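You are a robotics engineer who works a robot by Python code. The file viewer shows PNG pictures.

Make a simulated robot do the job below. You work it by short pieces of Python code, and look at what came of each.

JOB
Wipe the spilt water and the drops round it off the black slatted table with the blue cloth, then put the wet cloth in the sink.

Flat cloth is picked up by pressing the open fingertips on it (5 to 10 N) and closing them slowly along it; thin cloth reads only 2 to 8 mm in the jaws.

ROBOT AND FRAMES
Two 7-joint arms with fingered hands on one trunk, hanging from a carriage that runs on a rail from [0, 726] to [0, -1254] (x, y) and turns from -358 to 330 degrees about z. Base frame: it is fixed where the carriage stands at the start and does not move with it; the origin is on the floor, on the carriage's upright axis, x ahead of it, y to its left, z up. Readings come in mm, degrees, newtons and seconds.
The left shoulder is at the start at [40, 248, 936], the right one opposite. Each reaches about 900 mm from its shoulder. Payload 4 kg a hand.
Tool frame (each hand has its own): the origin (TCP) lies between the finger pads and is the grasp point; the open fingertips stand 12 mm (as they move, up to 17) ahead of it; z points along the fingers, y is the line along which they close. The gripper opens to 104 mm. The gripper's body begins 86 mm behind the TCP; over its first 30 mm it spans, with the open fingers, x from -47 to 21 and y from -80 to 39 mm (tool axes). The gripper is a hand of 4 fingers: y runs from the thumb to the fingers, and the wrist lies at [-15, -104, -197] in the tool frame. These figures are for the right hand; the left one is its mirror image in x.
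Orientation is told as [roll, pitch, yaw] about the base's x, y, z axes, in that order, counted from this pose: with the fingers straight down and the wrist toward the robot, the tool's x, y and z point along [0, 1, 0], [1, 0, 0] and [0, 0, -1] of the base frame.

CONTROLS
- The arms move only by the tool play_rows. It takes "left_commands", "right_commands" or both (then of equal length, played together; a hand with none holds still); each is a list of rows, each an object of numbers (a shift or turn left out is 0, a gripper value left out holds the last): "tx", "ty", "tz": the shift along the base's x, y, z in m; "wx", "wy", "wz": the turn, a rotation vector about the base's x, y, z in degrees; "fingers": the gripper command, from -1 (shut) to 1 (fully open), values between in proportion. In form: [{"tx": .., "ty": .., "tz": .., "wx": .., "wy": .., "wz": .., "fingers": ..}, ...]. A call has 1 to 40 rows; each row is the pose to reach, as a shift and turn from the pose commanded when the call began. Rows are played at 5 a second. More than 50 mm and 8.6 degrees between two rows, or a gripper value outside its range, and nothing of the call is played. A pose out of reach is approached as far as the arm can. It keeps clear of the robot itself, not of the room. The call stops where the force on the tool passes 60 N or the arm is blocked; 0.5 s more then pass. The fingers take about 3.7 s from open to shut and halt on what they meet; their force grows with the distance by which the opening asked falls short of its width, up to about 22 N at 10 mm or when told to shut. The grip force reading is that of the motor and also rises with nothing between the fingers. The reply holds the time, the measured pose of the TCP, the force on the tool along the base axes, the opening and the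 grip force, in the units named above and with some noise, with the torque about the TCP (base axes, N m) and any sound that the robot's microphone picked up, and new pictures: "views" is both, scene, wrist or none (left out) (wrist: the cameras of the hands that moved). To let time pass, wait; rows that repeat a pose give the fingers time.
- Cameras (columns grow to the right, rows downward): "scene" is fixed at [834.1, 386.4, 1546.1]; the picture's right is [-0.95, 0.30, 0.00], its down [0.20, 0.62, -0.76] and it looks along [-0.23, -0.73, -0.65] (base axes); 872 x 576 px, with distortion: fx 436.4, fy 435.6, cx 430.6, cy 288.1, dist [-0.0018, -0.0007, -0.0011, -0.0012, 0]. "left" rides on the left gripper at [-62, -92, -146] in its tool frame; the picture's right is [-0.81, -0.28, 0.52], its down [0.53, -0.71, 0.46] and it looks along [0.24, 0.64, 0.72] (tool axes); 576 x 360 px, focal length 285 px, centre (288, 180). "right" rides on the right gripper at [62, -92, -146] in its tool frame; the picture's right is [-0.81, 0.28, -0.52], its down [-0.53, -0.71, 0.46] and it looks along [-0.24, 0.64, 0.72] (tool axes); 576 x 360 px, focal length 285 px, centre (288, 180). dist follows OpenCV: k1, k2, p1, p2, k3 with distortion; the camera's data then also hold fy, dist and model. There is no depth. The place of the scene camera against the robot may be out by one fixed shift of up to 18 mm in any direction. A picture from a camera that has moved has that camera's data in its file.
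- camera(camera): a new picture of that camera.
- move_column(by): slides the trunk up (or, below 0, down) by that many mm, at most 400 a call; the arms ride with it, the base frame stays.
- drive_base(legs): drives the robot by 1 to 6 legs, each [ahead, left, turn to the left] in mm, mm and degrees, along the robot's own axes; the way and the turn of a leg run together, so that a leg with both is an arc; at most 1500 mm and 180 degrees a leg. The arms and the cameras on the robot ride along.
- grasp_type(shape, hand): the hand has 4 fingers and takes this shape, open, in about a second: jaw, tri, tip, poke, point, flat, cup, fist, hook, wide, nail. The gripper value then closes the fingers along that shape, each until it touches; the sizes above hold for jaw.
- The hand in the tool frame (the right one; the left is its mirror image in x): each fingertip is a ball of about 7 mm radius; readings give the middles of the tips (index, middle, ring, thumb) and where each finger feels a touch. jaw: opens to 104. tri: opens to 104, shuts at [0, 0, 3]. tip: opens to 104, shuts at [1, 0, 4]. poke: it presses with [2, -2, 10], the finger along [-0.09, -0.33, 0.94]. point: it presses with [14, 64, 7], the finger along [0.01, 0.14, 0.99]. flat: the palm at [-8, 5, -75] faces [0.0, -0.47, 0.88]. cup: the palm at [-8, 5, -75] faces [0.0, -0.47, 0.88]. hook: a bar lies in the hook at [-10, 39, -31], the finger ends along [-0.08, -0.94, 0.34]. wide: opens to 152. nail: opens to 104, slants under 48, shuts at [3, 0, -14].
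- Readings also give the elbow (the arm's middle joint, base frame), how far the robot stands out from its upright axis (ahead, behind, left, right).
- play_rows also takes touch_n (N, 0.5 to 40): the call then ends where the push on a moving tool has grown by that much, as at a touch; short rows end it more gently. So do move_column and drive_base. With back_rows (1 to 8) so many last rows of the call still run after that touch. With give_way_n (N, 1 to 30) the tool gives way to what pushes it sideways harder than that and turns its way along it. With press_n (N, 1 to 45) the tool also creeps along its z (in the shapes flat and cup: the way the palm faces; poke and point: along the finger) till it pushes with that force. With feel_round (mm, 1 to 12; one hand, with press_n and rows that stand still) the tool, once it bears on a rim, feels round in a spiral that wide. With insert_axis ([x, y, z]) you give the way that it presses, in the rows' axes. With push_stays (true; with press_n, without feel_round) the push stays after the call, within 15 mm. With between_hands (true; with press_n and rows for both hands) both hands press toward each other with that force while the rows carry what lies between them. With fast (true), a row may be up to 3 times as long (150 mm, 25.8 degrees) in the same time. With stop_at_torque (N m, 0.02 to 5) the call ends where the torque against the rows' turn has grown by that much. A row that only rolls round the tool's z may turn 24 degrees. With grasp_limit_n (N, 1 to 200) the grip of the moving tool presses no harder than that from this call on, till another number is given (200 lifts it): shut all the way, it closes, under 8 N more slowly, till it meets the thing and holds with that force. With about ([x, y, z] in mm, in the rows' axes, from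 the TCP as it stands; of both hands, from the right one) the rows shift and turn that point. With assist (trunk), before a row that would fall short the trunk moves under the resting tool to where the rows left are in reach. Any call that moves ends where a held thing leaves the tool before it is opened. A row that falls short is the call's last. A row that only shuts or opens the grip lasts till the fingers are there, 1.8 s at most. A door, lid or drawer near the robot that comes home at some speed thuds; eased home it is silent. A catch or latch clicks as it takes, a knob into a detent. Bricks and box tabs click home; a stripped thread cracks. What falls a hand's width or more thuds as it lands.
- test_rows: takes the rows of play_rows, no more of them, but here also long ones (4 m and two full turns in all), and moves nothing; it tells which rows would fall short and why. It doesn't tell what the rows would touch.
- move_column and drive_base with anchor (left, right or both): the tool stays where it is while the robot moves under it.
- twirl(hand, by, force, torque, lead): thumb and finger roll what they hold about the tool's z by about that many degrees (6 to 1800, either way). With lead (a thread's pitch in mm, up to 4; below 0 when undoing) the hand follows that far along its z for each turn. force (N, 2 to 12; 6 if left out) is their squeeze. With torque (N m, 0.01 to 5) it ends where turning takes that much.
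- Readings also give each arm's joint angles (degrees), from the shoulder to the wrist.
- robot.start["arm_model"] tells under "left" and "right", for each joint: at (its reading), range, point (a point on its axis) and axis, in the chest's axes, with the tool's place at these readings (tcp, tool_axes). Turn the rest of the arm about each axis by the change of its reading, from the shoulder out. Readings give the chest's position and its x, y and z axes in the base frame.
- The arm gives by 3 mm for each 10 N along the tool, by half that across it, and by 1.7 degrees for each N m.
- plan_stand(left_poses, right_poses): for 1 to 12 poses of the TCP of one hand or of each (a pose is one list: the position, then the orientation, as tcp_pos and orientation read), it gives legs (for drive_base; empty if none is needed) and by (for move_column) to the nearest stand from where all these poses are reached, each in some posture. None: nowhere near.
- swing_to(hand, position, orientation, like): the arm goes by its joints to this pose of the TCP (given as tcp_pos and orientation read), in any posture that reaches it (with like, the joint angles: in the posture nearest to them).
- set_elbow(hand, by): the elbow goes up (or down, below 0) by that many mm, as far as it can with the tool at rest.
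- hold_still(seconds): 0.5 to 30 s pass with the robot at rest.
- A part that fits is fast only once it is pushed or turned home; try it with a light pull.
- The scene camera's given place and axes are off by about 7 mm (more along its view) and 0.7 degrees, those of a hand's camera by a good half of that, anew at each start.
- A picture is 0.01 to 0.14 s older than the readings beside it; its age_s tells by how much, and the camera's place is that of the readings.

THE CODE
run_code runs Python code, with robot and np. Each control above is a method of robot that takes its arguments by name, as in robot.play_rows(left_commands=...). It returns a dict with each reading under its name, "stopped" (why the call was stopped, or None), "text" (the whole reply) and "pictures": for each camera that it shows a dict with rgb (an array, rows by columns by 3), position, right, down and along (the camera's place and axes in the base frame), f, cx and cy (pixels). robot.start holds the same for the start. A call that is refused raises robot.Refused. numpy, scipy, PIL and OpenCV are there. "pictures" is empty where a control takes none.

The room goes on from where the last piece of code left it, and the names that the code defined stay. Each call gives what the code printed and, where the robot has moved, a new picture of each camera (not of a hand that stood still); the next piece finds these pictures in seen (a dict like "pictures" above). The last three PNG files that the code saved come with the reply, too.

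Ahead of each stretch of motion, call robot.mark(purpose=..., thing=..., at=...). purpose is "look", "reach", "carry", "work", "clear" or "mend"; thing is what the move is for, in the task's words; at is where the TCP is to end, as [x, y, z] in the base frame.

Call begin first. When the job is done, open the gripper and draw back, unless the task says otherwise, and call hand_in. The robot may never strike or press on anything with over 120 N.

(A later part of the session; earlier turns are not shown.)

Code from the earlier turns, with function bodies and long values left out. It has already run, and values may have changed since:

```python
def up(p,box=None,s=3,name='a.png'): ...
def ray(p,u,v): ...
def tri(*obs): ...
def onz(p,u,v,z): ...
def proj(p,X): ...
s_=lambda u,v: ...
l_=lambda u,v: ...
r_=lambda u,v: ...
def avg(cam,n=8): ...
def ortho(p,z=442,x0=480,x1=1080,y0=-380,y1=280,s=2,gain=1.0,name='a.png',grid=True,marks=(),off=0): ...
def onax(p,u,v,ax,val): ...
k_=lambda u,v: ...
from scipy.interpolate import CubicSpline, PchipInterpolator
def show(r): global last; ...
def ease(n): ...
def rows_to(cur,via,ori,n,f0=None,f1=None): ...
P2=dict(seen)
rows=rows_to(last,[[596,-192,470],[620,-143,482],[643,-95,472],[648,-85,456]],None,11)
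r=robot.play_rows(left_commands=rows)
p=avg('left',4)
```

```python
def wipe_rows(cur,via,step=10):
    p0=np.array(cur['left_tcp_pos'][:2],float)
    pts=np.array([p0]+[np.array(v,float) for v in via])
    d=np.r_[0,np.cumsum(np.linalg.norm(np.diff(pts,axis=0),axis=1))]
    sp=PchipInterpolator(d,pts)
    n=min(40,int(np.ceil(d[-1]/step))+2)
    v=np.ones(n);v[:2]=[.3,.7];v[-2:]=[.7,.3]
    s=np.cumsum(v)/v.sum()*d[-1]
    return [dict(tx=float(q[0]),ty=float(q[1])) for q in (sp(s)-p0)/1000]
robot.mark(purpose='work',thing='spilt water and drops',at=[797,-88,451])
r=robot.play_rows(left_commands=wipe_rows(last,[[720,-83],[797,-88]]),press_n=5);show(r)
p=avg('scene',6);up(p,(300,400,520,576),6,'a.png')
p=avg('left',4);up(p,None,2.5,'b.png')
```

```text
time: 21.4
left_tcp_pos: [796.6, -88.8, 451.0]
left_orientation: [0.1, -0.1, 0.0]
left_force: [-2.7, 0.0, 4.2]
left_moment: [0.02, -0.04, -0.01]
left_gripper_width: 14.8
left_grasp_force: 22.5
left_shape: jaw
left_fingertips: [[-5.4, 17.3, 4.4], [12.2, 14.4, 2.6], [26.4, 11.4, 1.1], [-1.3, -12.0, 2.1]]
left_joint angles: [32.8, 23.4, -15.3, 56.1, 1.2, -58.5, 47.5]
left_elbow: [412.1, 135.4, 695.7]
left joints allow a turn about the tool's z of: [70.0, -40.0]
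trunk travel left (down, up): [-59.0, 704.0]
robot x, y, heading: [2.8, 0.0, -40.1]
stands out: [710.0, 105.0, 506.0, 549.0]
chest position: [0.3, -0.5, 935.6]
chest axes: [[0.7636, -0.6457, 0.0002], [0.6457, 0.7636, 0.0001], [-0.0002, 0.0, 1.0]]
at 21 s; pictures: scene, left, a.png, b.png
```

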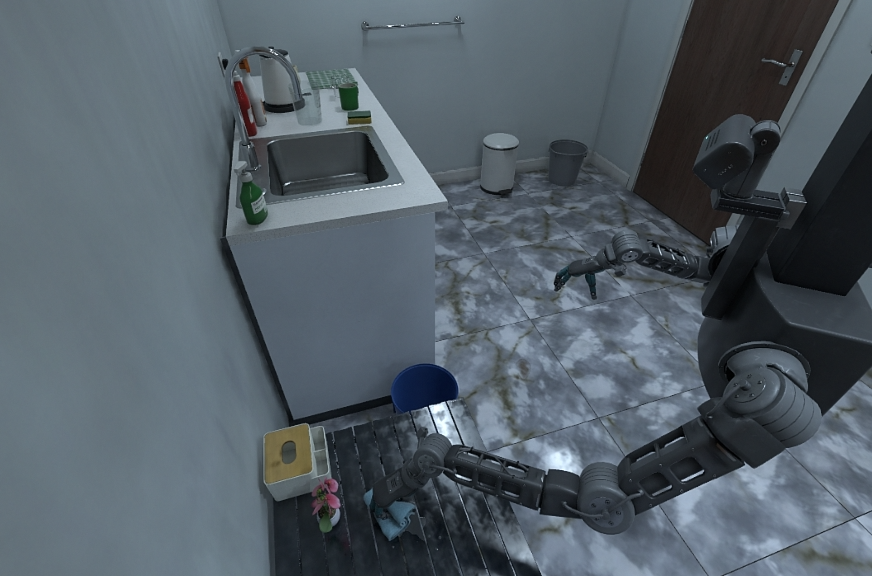

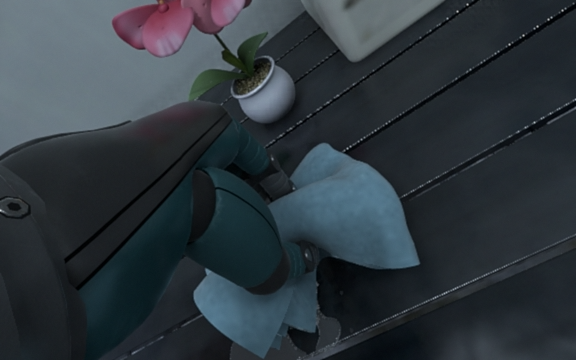

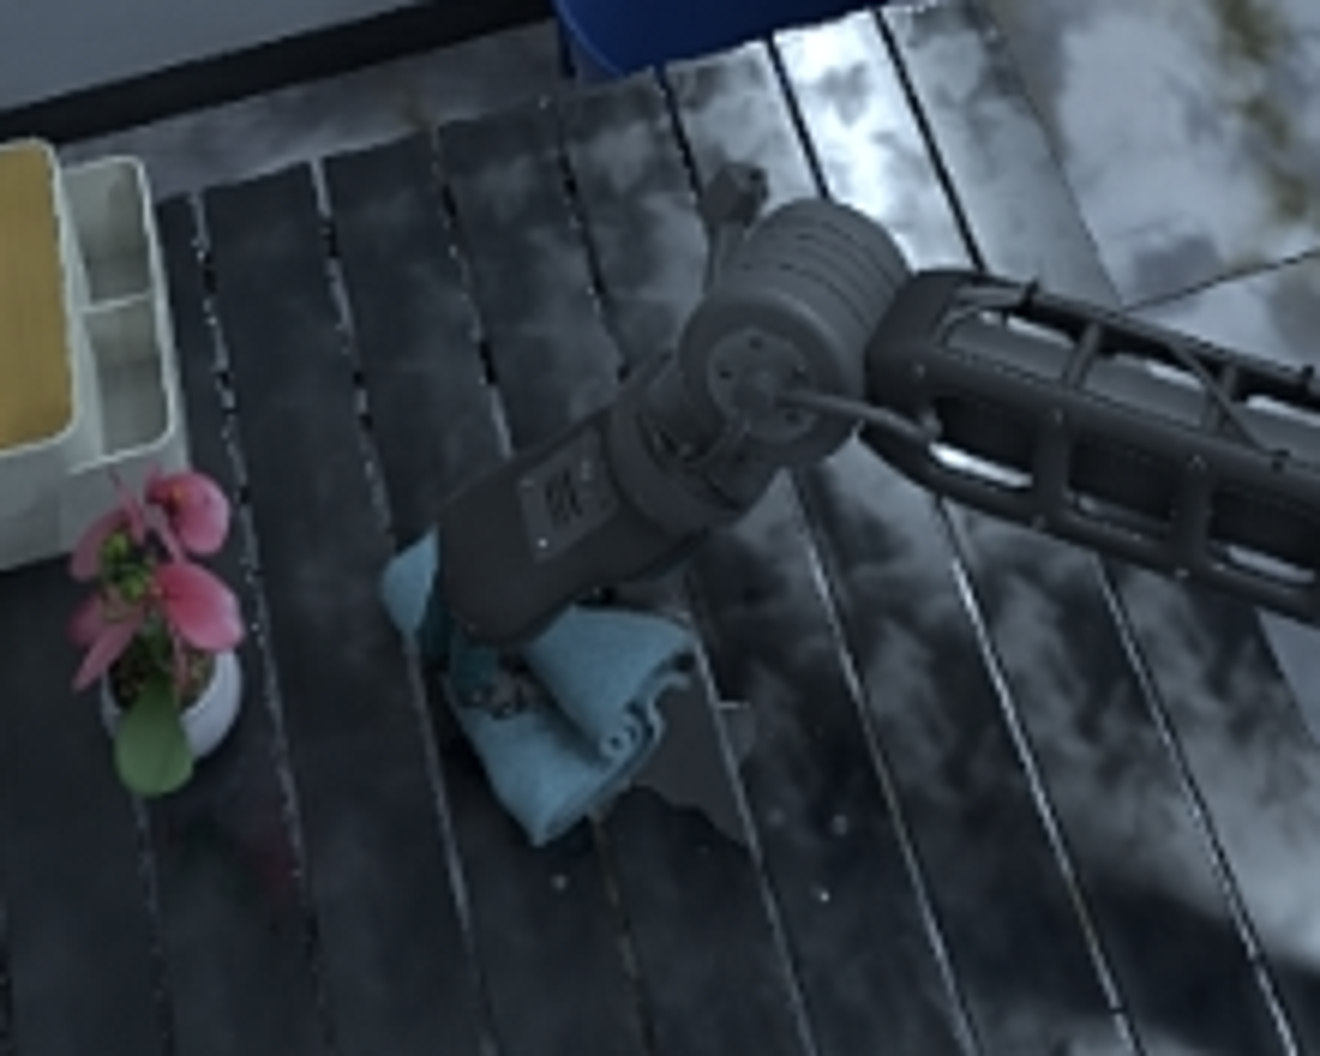

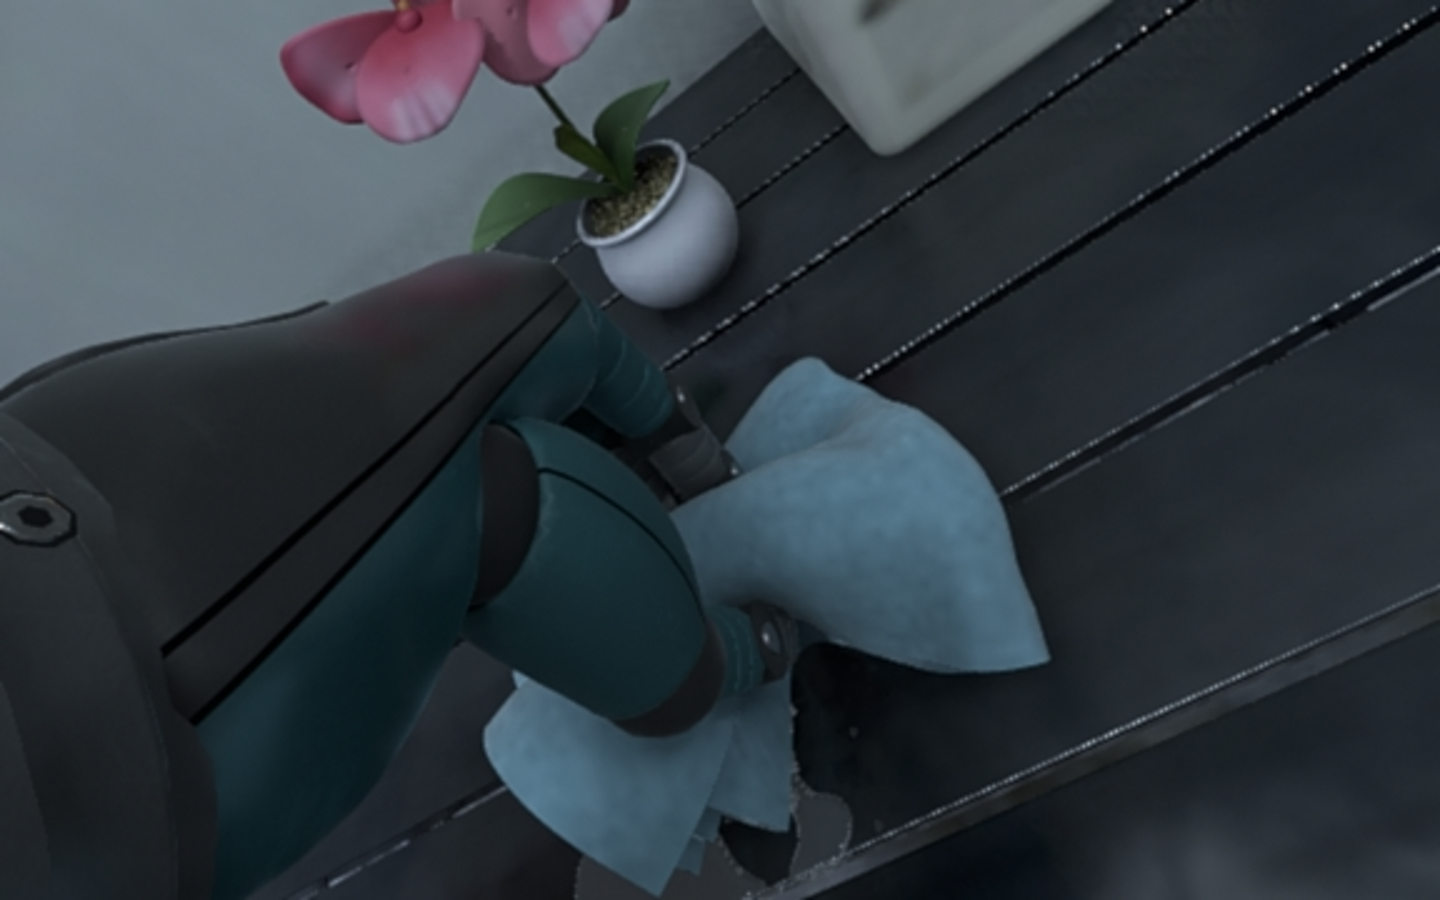

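```python
def look(n=8,zl=440):
    ps=avg('scene',n);pl=avg('left',n)
    ortho(ps,z=443,x0=600,x1=900,y0=-200,y1=210,s=3,gain=2.5,name='a.png')
    ortho(pl,z=zl,x0=600,x1=900,y0=-200,y1=210,s=3,gain=3,name='b.png')
    q=dict(pl);q['rgb']=np.clip(pl['rgb']*2,0,255);up(q,None,2.5,'c.png')
    return ps,pl
H=[look()]
```

```text
at 21 s; pictures: a.png, b.png, c.png
```

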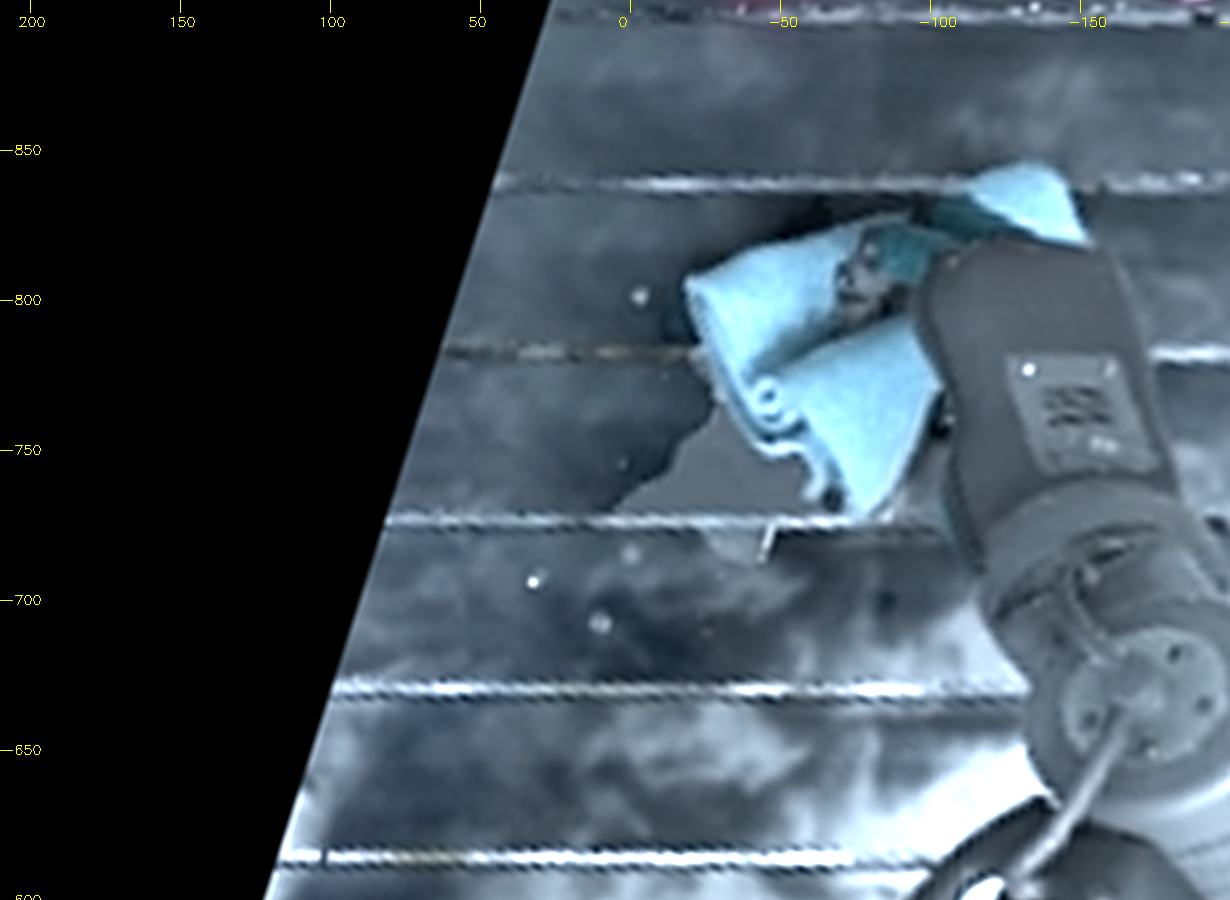

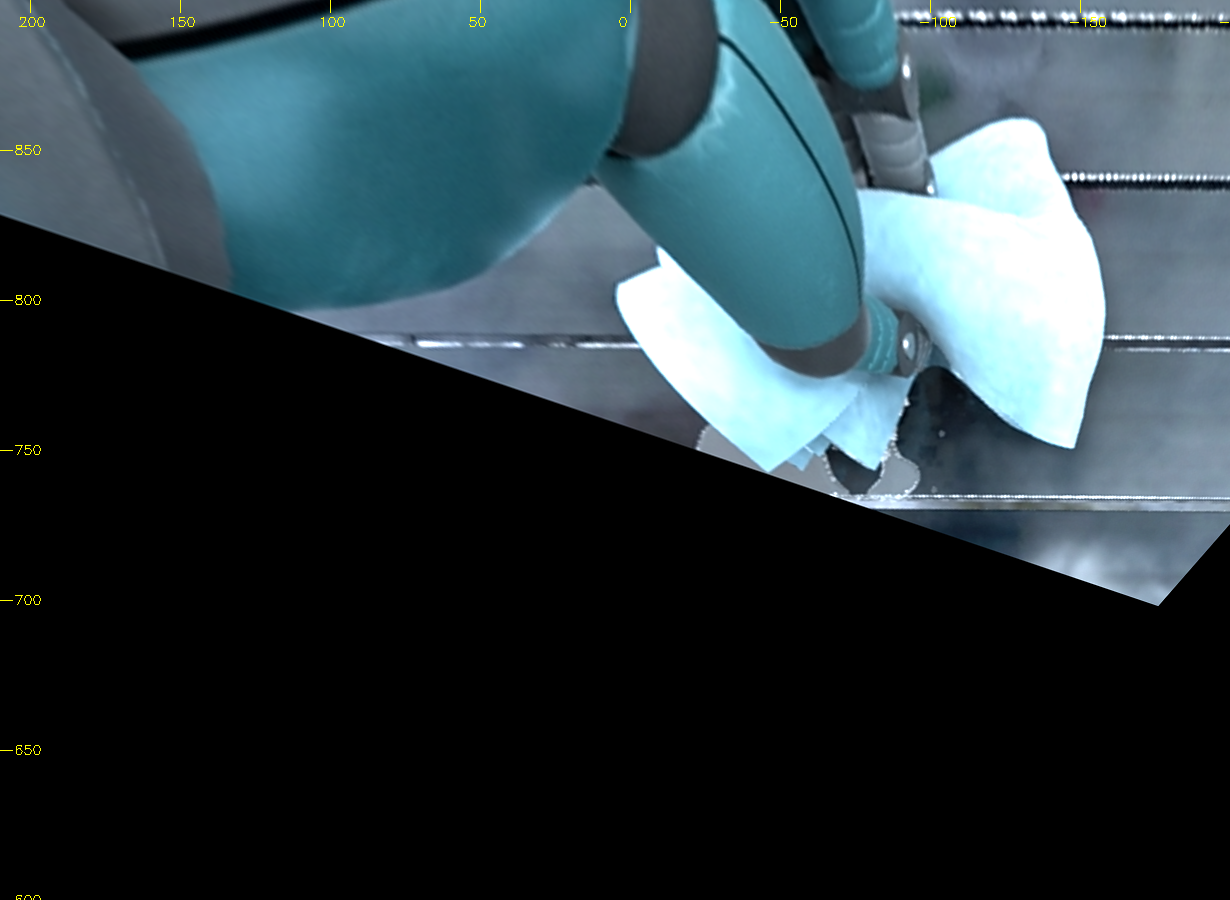

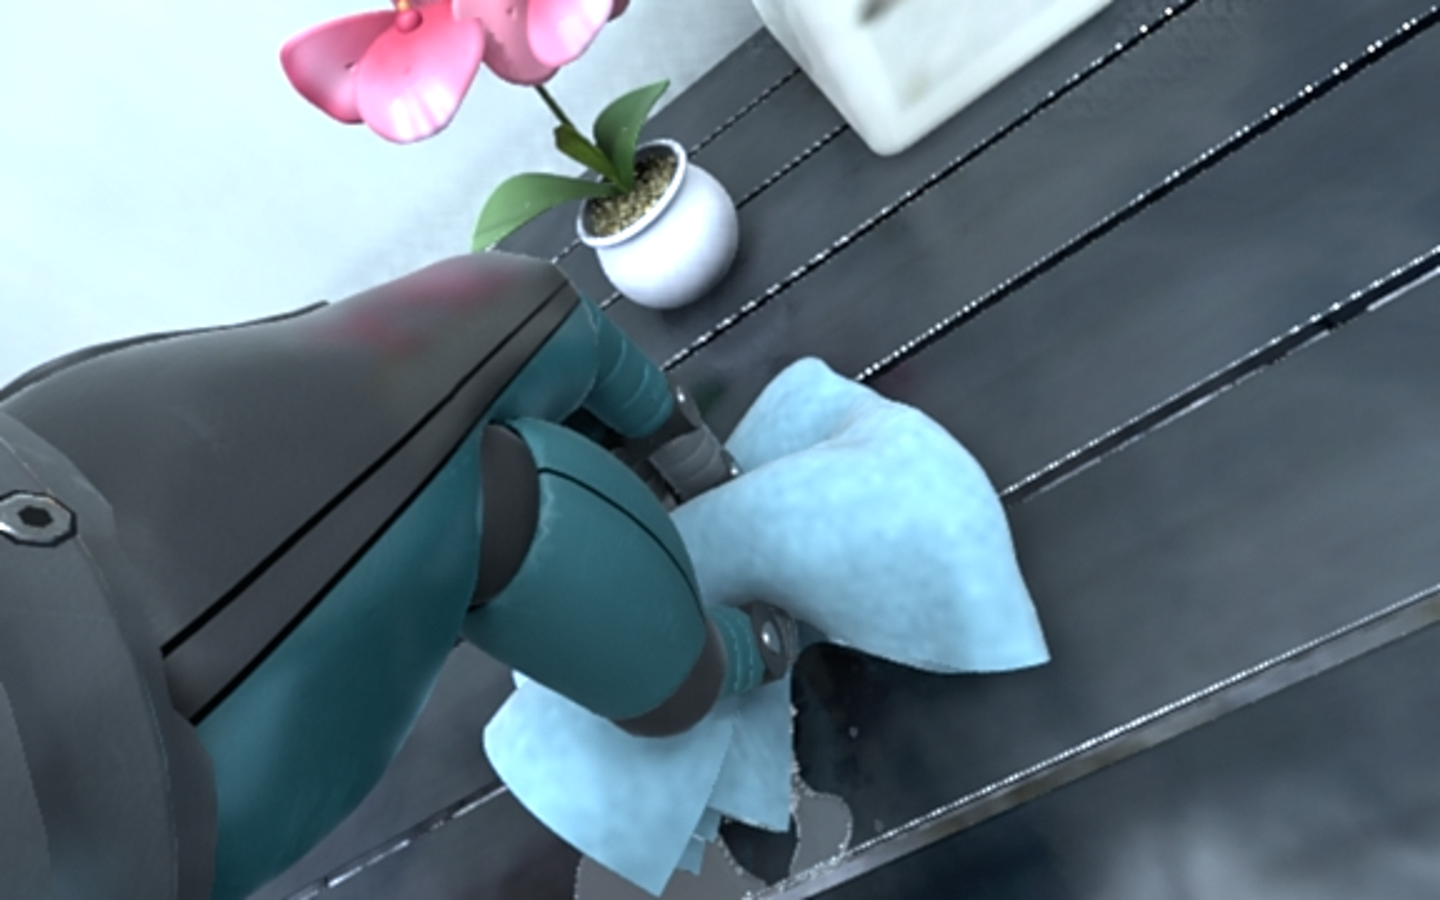

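```python
robot.mark(purpose='work',thing='spilt water and drops',at=[662,-48,451])
r=robot.play_rows(left_commands=wipe_rows(last,[[802,-68],[785,-52],[720,-51],[662,-48]],step=6),press_n=5);show(r)
H.append(look())
```

```text
time: 27.9
left_tcp_pos: [667.3, -47.4, 450.1]
left_orientation: [0.1, -0.6, 0.0]
left_force: [2.2, 0.5, 4.9]
left_moment: [0.03, -0.12, -0.06]
left_gripper_width: 14.7
left_grasp_force: 22.2
left_shape: jaw
left_fingertips: [[-5.4, 17.3, 4.4], [12.1, 15.3, 4.1], [26.4, 11.4, 1.1], [-1.3, -12.0, 2.1]]
left_joint angles: [5.7, 27.3, -11.0, 93.6, -2.4, -71.1, 55.9]
left_elbow: [329.8, 236.6, 647.9]
left joints allow a turn about the tool's z of: [170.0, -140.0]
trunk travel left (down, up): [-59.0, 704.0]
robot x, y, heading: [2.8, 0.0, -40.1]
stands out: [583.0, 104.0, 465.0, 548.0]
chest position: [1.3, 0.9, 937.4]
chest axes: [[0.7636, -0.6457, 0.0007], [0.6457, 0.7636, 0.0006], [-0.0009, 0.0, 1.0]]
at 28 s; pictures: scene, left, a.png, b.png, c.png
```

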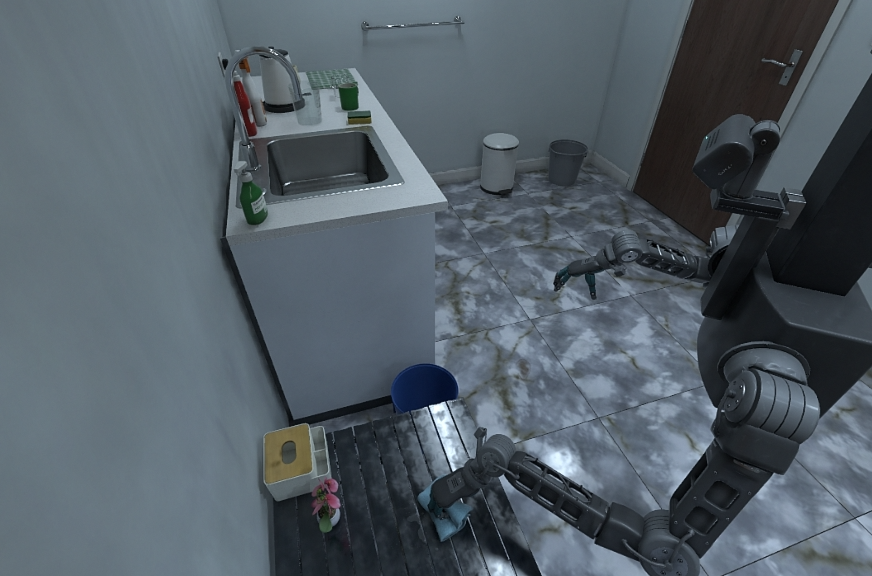

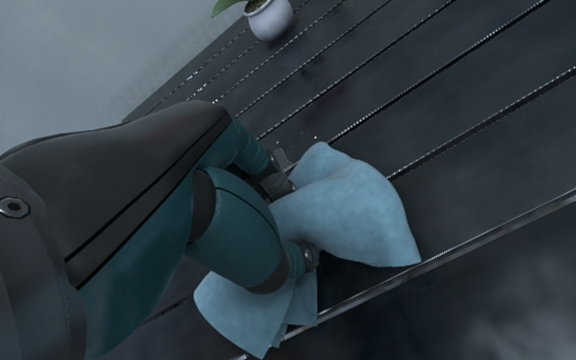

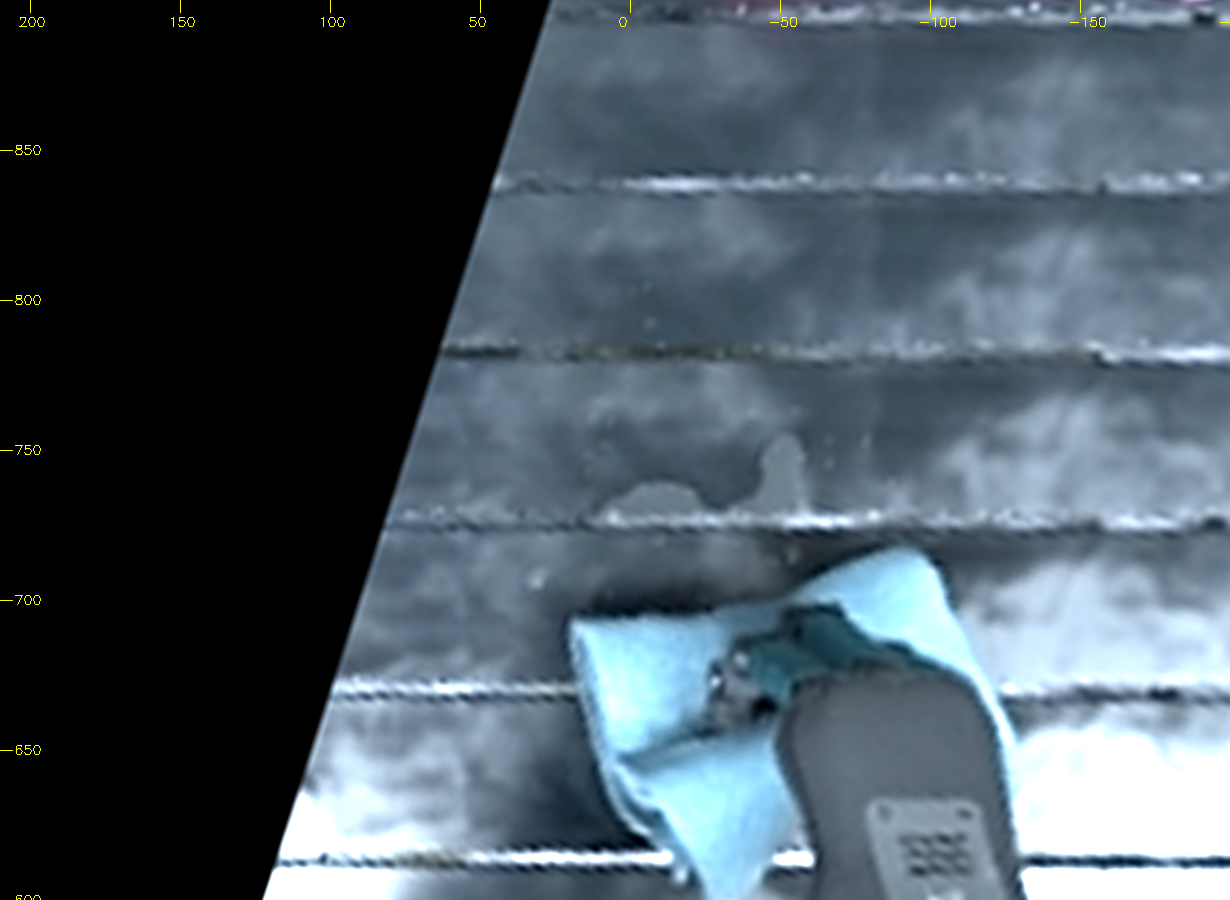

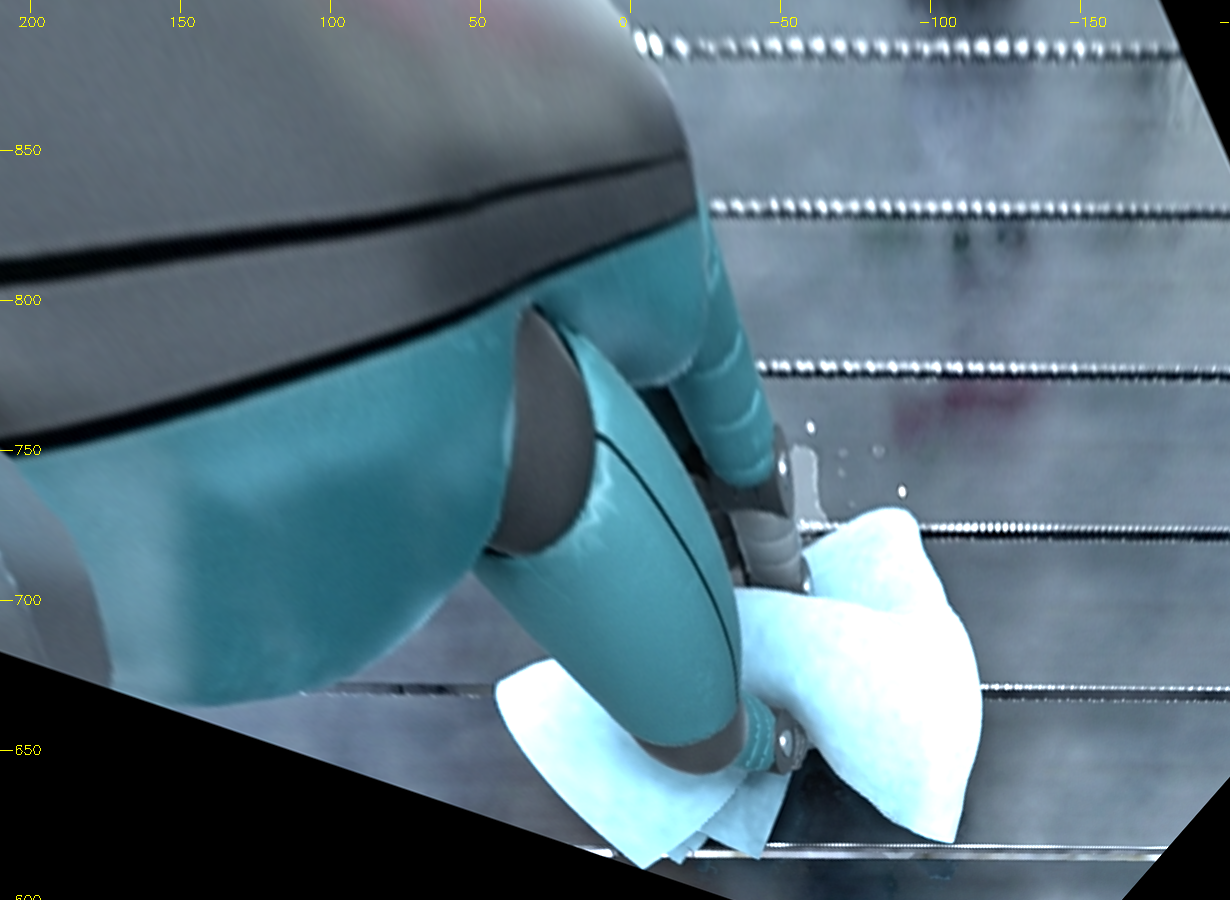

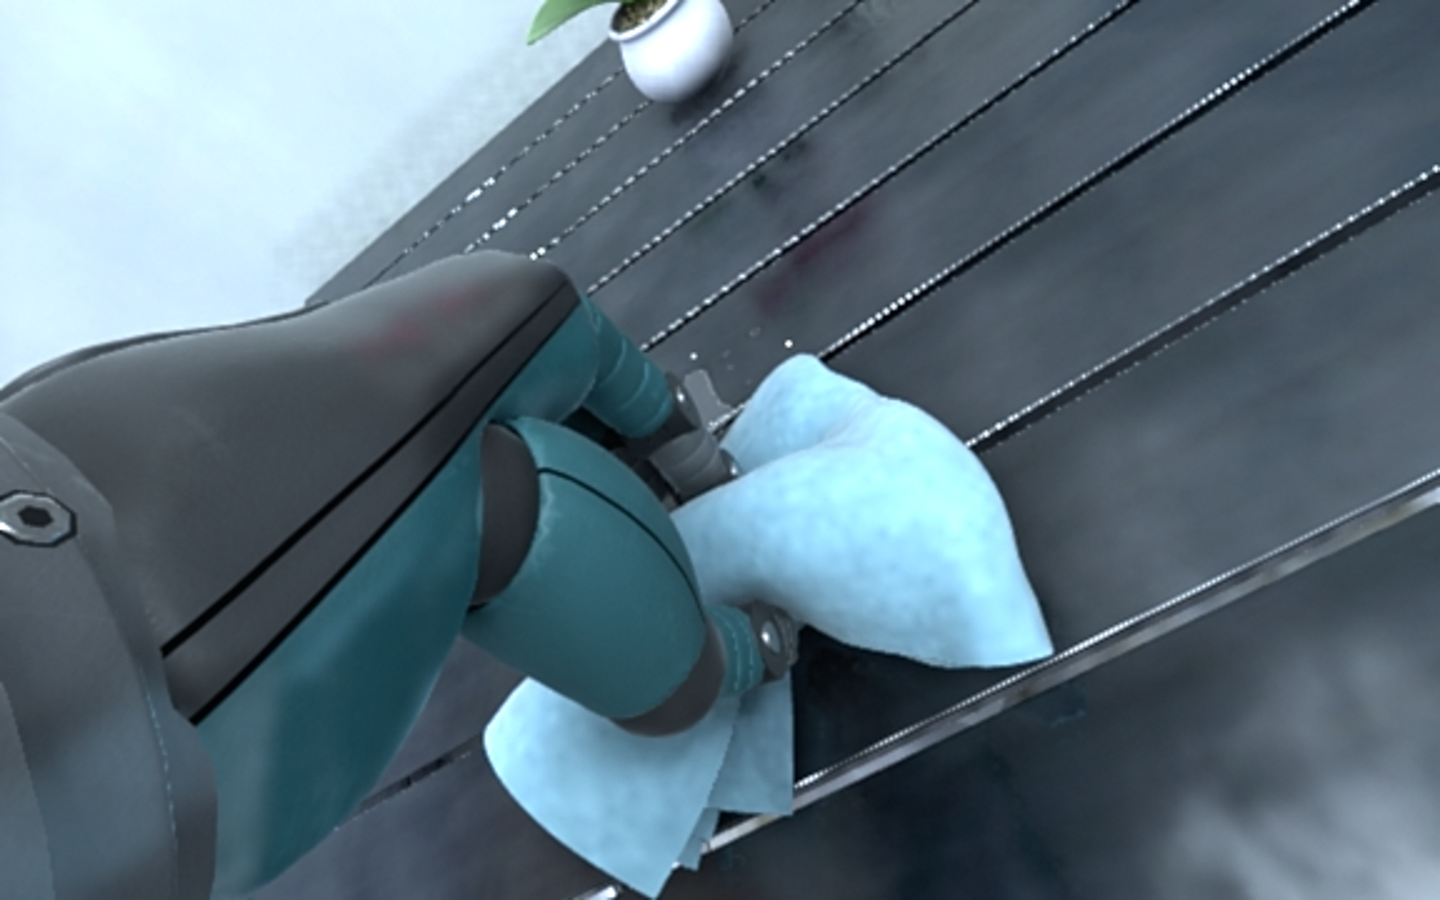

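```python
robot.mark(purpose='work',thing='spilt water and drops',at=[682,25,451])
r=robot.play_rows(left_commands=wipe_rows(last,[[712,-72],[738,-62],[736,-20],[728,12],[708,25],[682,25]],step=5),press_n=6);show(r)
H.append(look())
```

```text
time: 36.4
left_tcp_pos: [681.2, 24.5, 449.7]
left_orientation: [0.2, -0.6, 0.0]
left_force: [1.6, -0.1, 5.2]
left_moment: [0.03, -0.13, -0.06]
left_gripper_width: 14.7
left_grasp_force: 22.1
left_shape: jaw
left_fingertips: [[-5.4, 17.3, 4.4], [12.1, 15.3, 4.1], [26.4, 11.4, 1.1], [-1.3, -12.0, 2.1]]
left_joint angles: [-2.2, 32.4, -3.0, 96.6, 3.5, -66.7, 51.8]
left_elbow: [318.5, 283.4, 663.5]
left joints allow a turn about the tool's z of: [200.0, -160.0]
trunk travel left (down, up): [-59.0, 704.0]
robot x, y, heading: [2.8, 0.0, -40.1]
stands out: [547.0, 104.0, 517.0, 548.0]
chest position: [1.1, 1.0, 937.4]
chest axes: [[0.7636, -0.6457, 0.0005], [0.6457, 0.7636, 0.0005], [-0.0007, -0.0001, 1.0]]
at 36 s; pictures: scene, left, a.png, b.png, c.png
```

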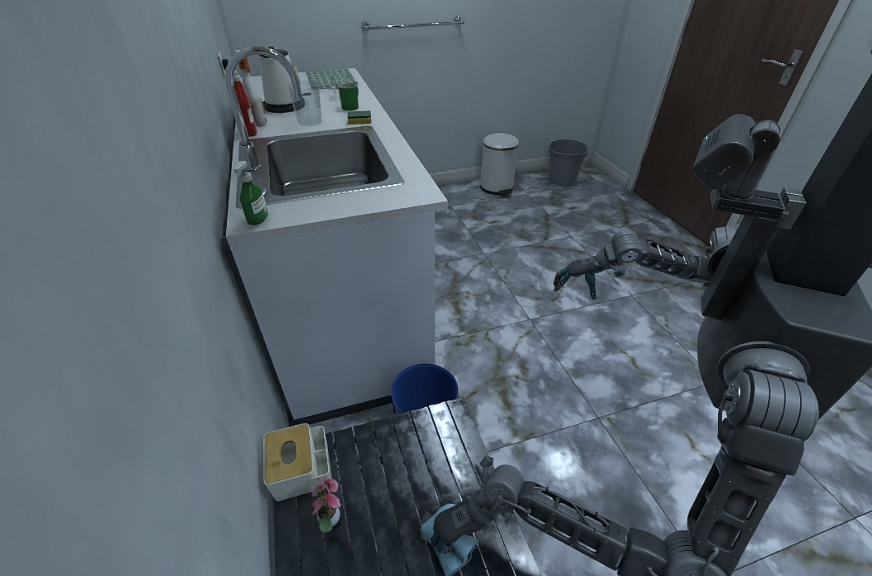

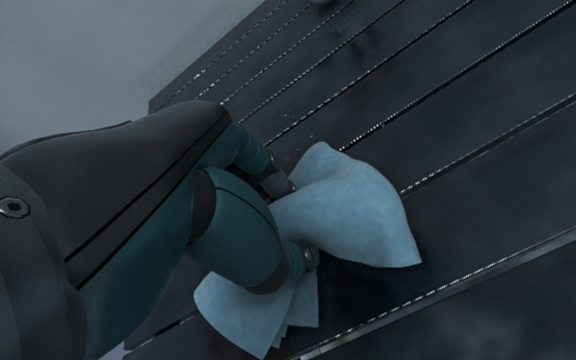

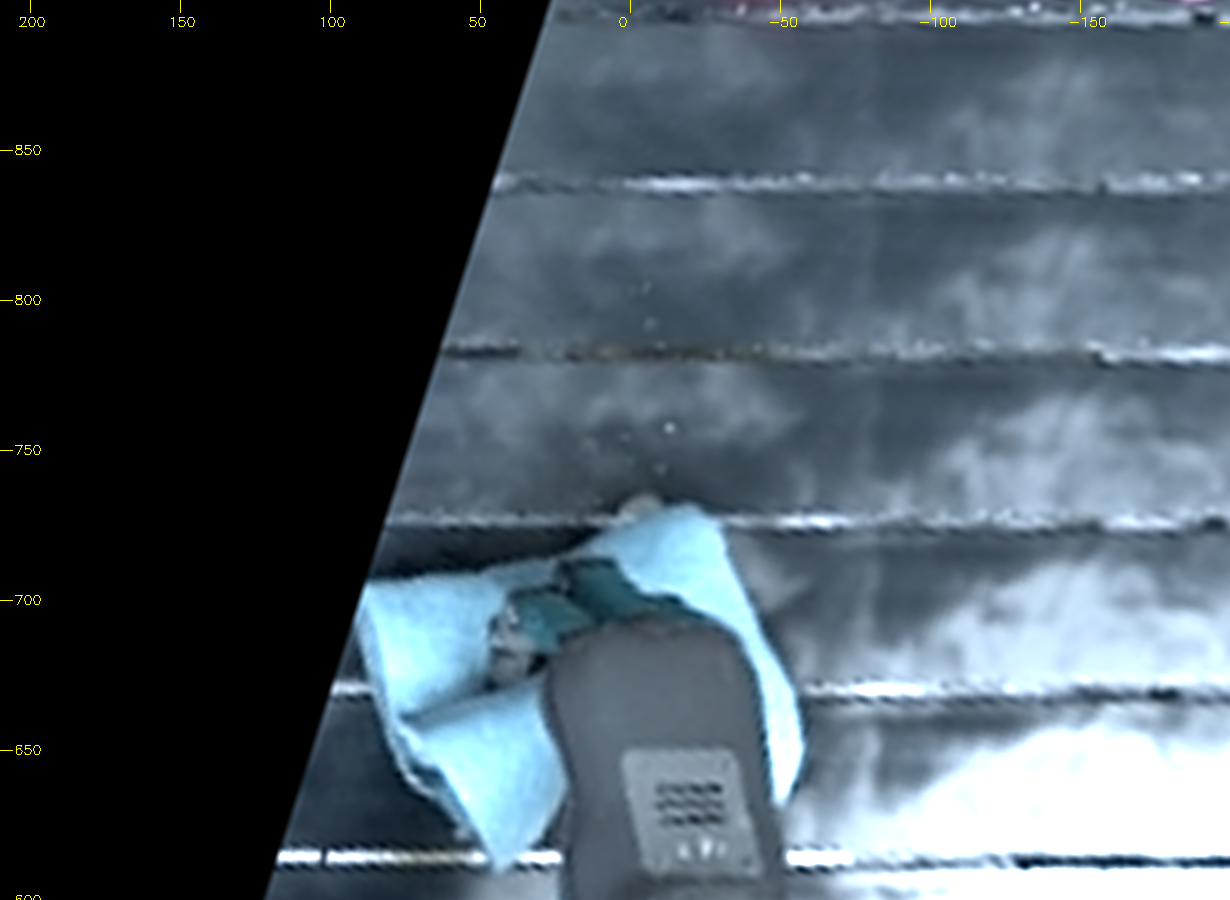

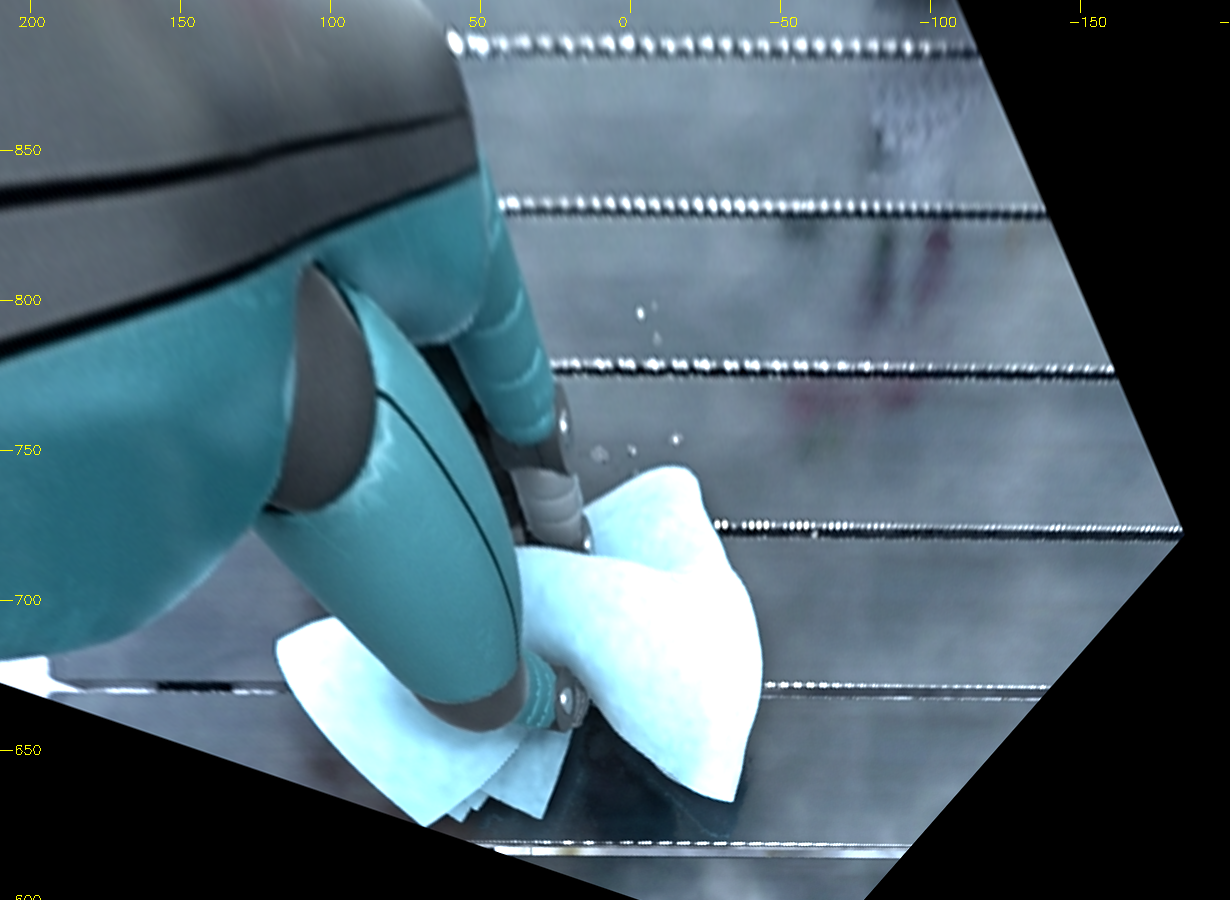

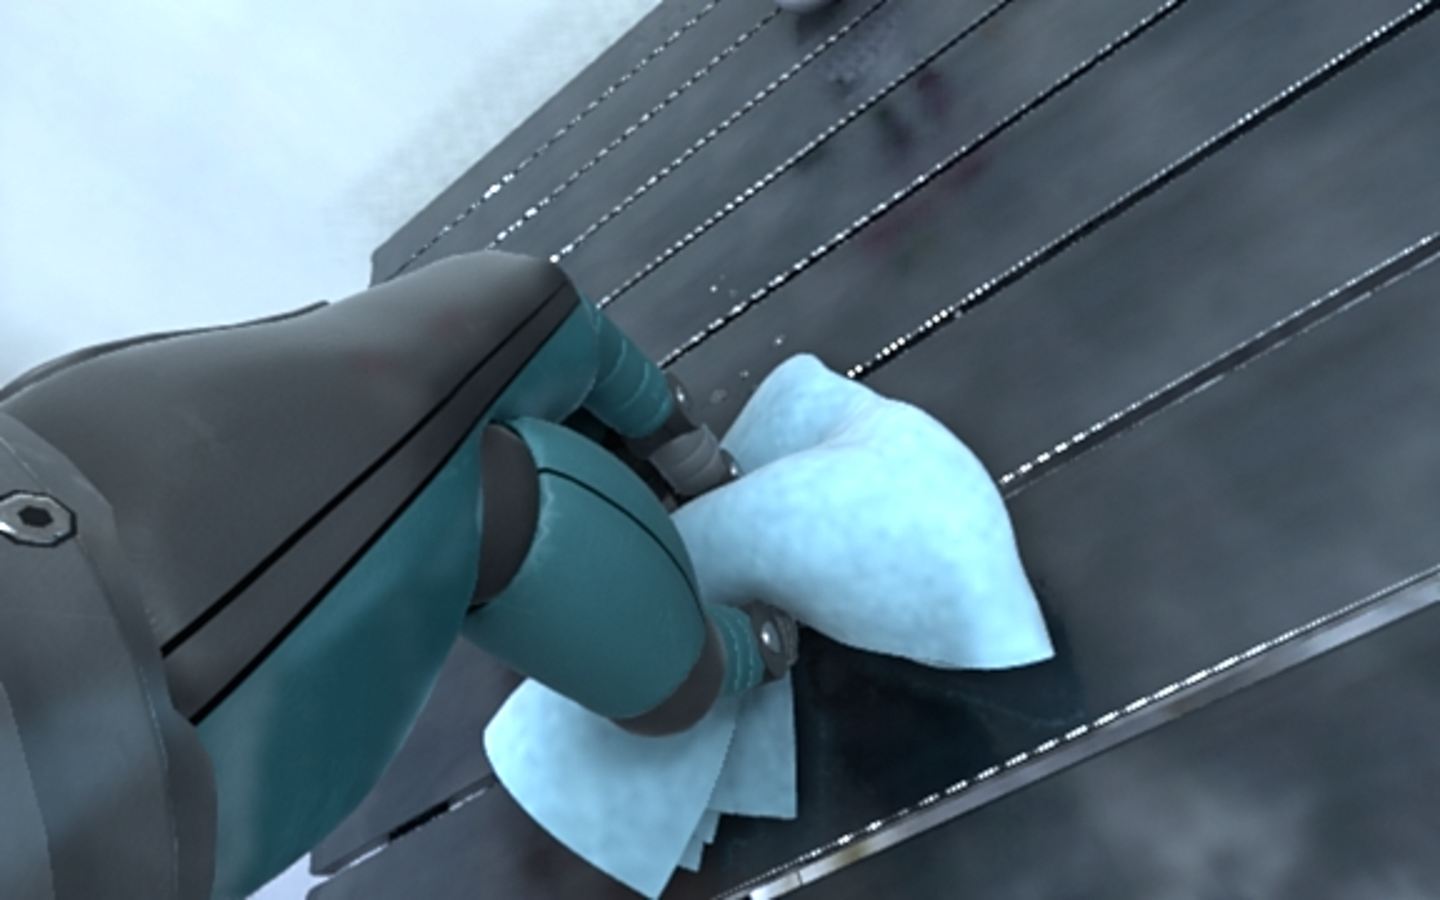

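```python
robot.mark(purpose='work',thing='spilt water and drops',at=[792,5,451])
r=robot.play_rows(left_commands=wipe_rows(last,[[698,-15],[716,-38],[726,-15],[745,-3],[775,-10],[792,-8],[793,5]],step=4),press_n=6);show(r)
H.append(look())
```

```text
time: 44.7
left_tcp_pos: [790.2, 3.5, 450.2]
left_orientation: [0.0, -0.2, 0.1]
left_force: [0.0, -2.1, 4.8]
left_moment: [0.01, -0.04, -0.03]
left_gripper_width: 14.9
left_grasp_force: 22.2
left_shape: jaw
left_fingertips: [[-5.4, 17.3, 4.4], [12.3, 15.3, 3.0], [26.4, 11.4, 1.1], [-1.3, -12.0, 2.1]]
left_joint angles: [19.3, 30.6, -6.3, 69.8, 7.0, -59.1, 42.2]
left_elbow: [388.7, 209.8, 681.6]
left joints allow a turn about the tool's z of: [80.0, -70.0]
trunk travel left (down, up): [-59.0, 704.0]
robot x, y, heading: [2.8, 0.0, -40.1]
stands out: [644.0, 104.0, 572.0, 549.0]
chest position: [0.4, 0.1, 936.3]
chest axes: [[0.7636, -0.6457, 0.0006], [0.6457, 0.7636, 0.0], [-0.0004, 0.0004, 1.0]]
at 45 s; pictures: scene, left, a.png, b.png, c.png
```

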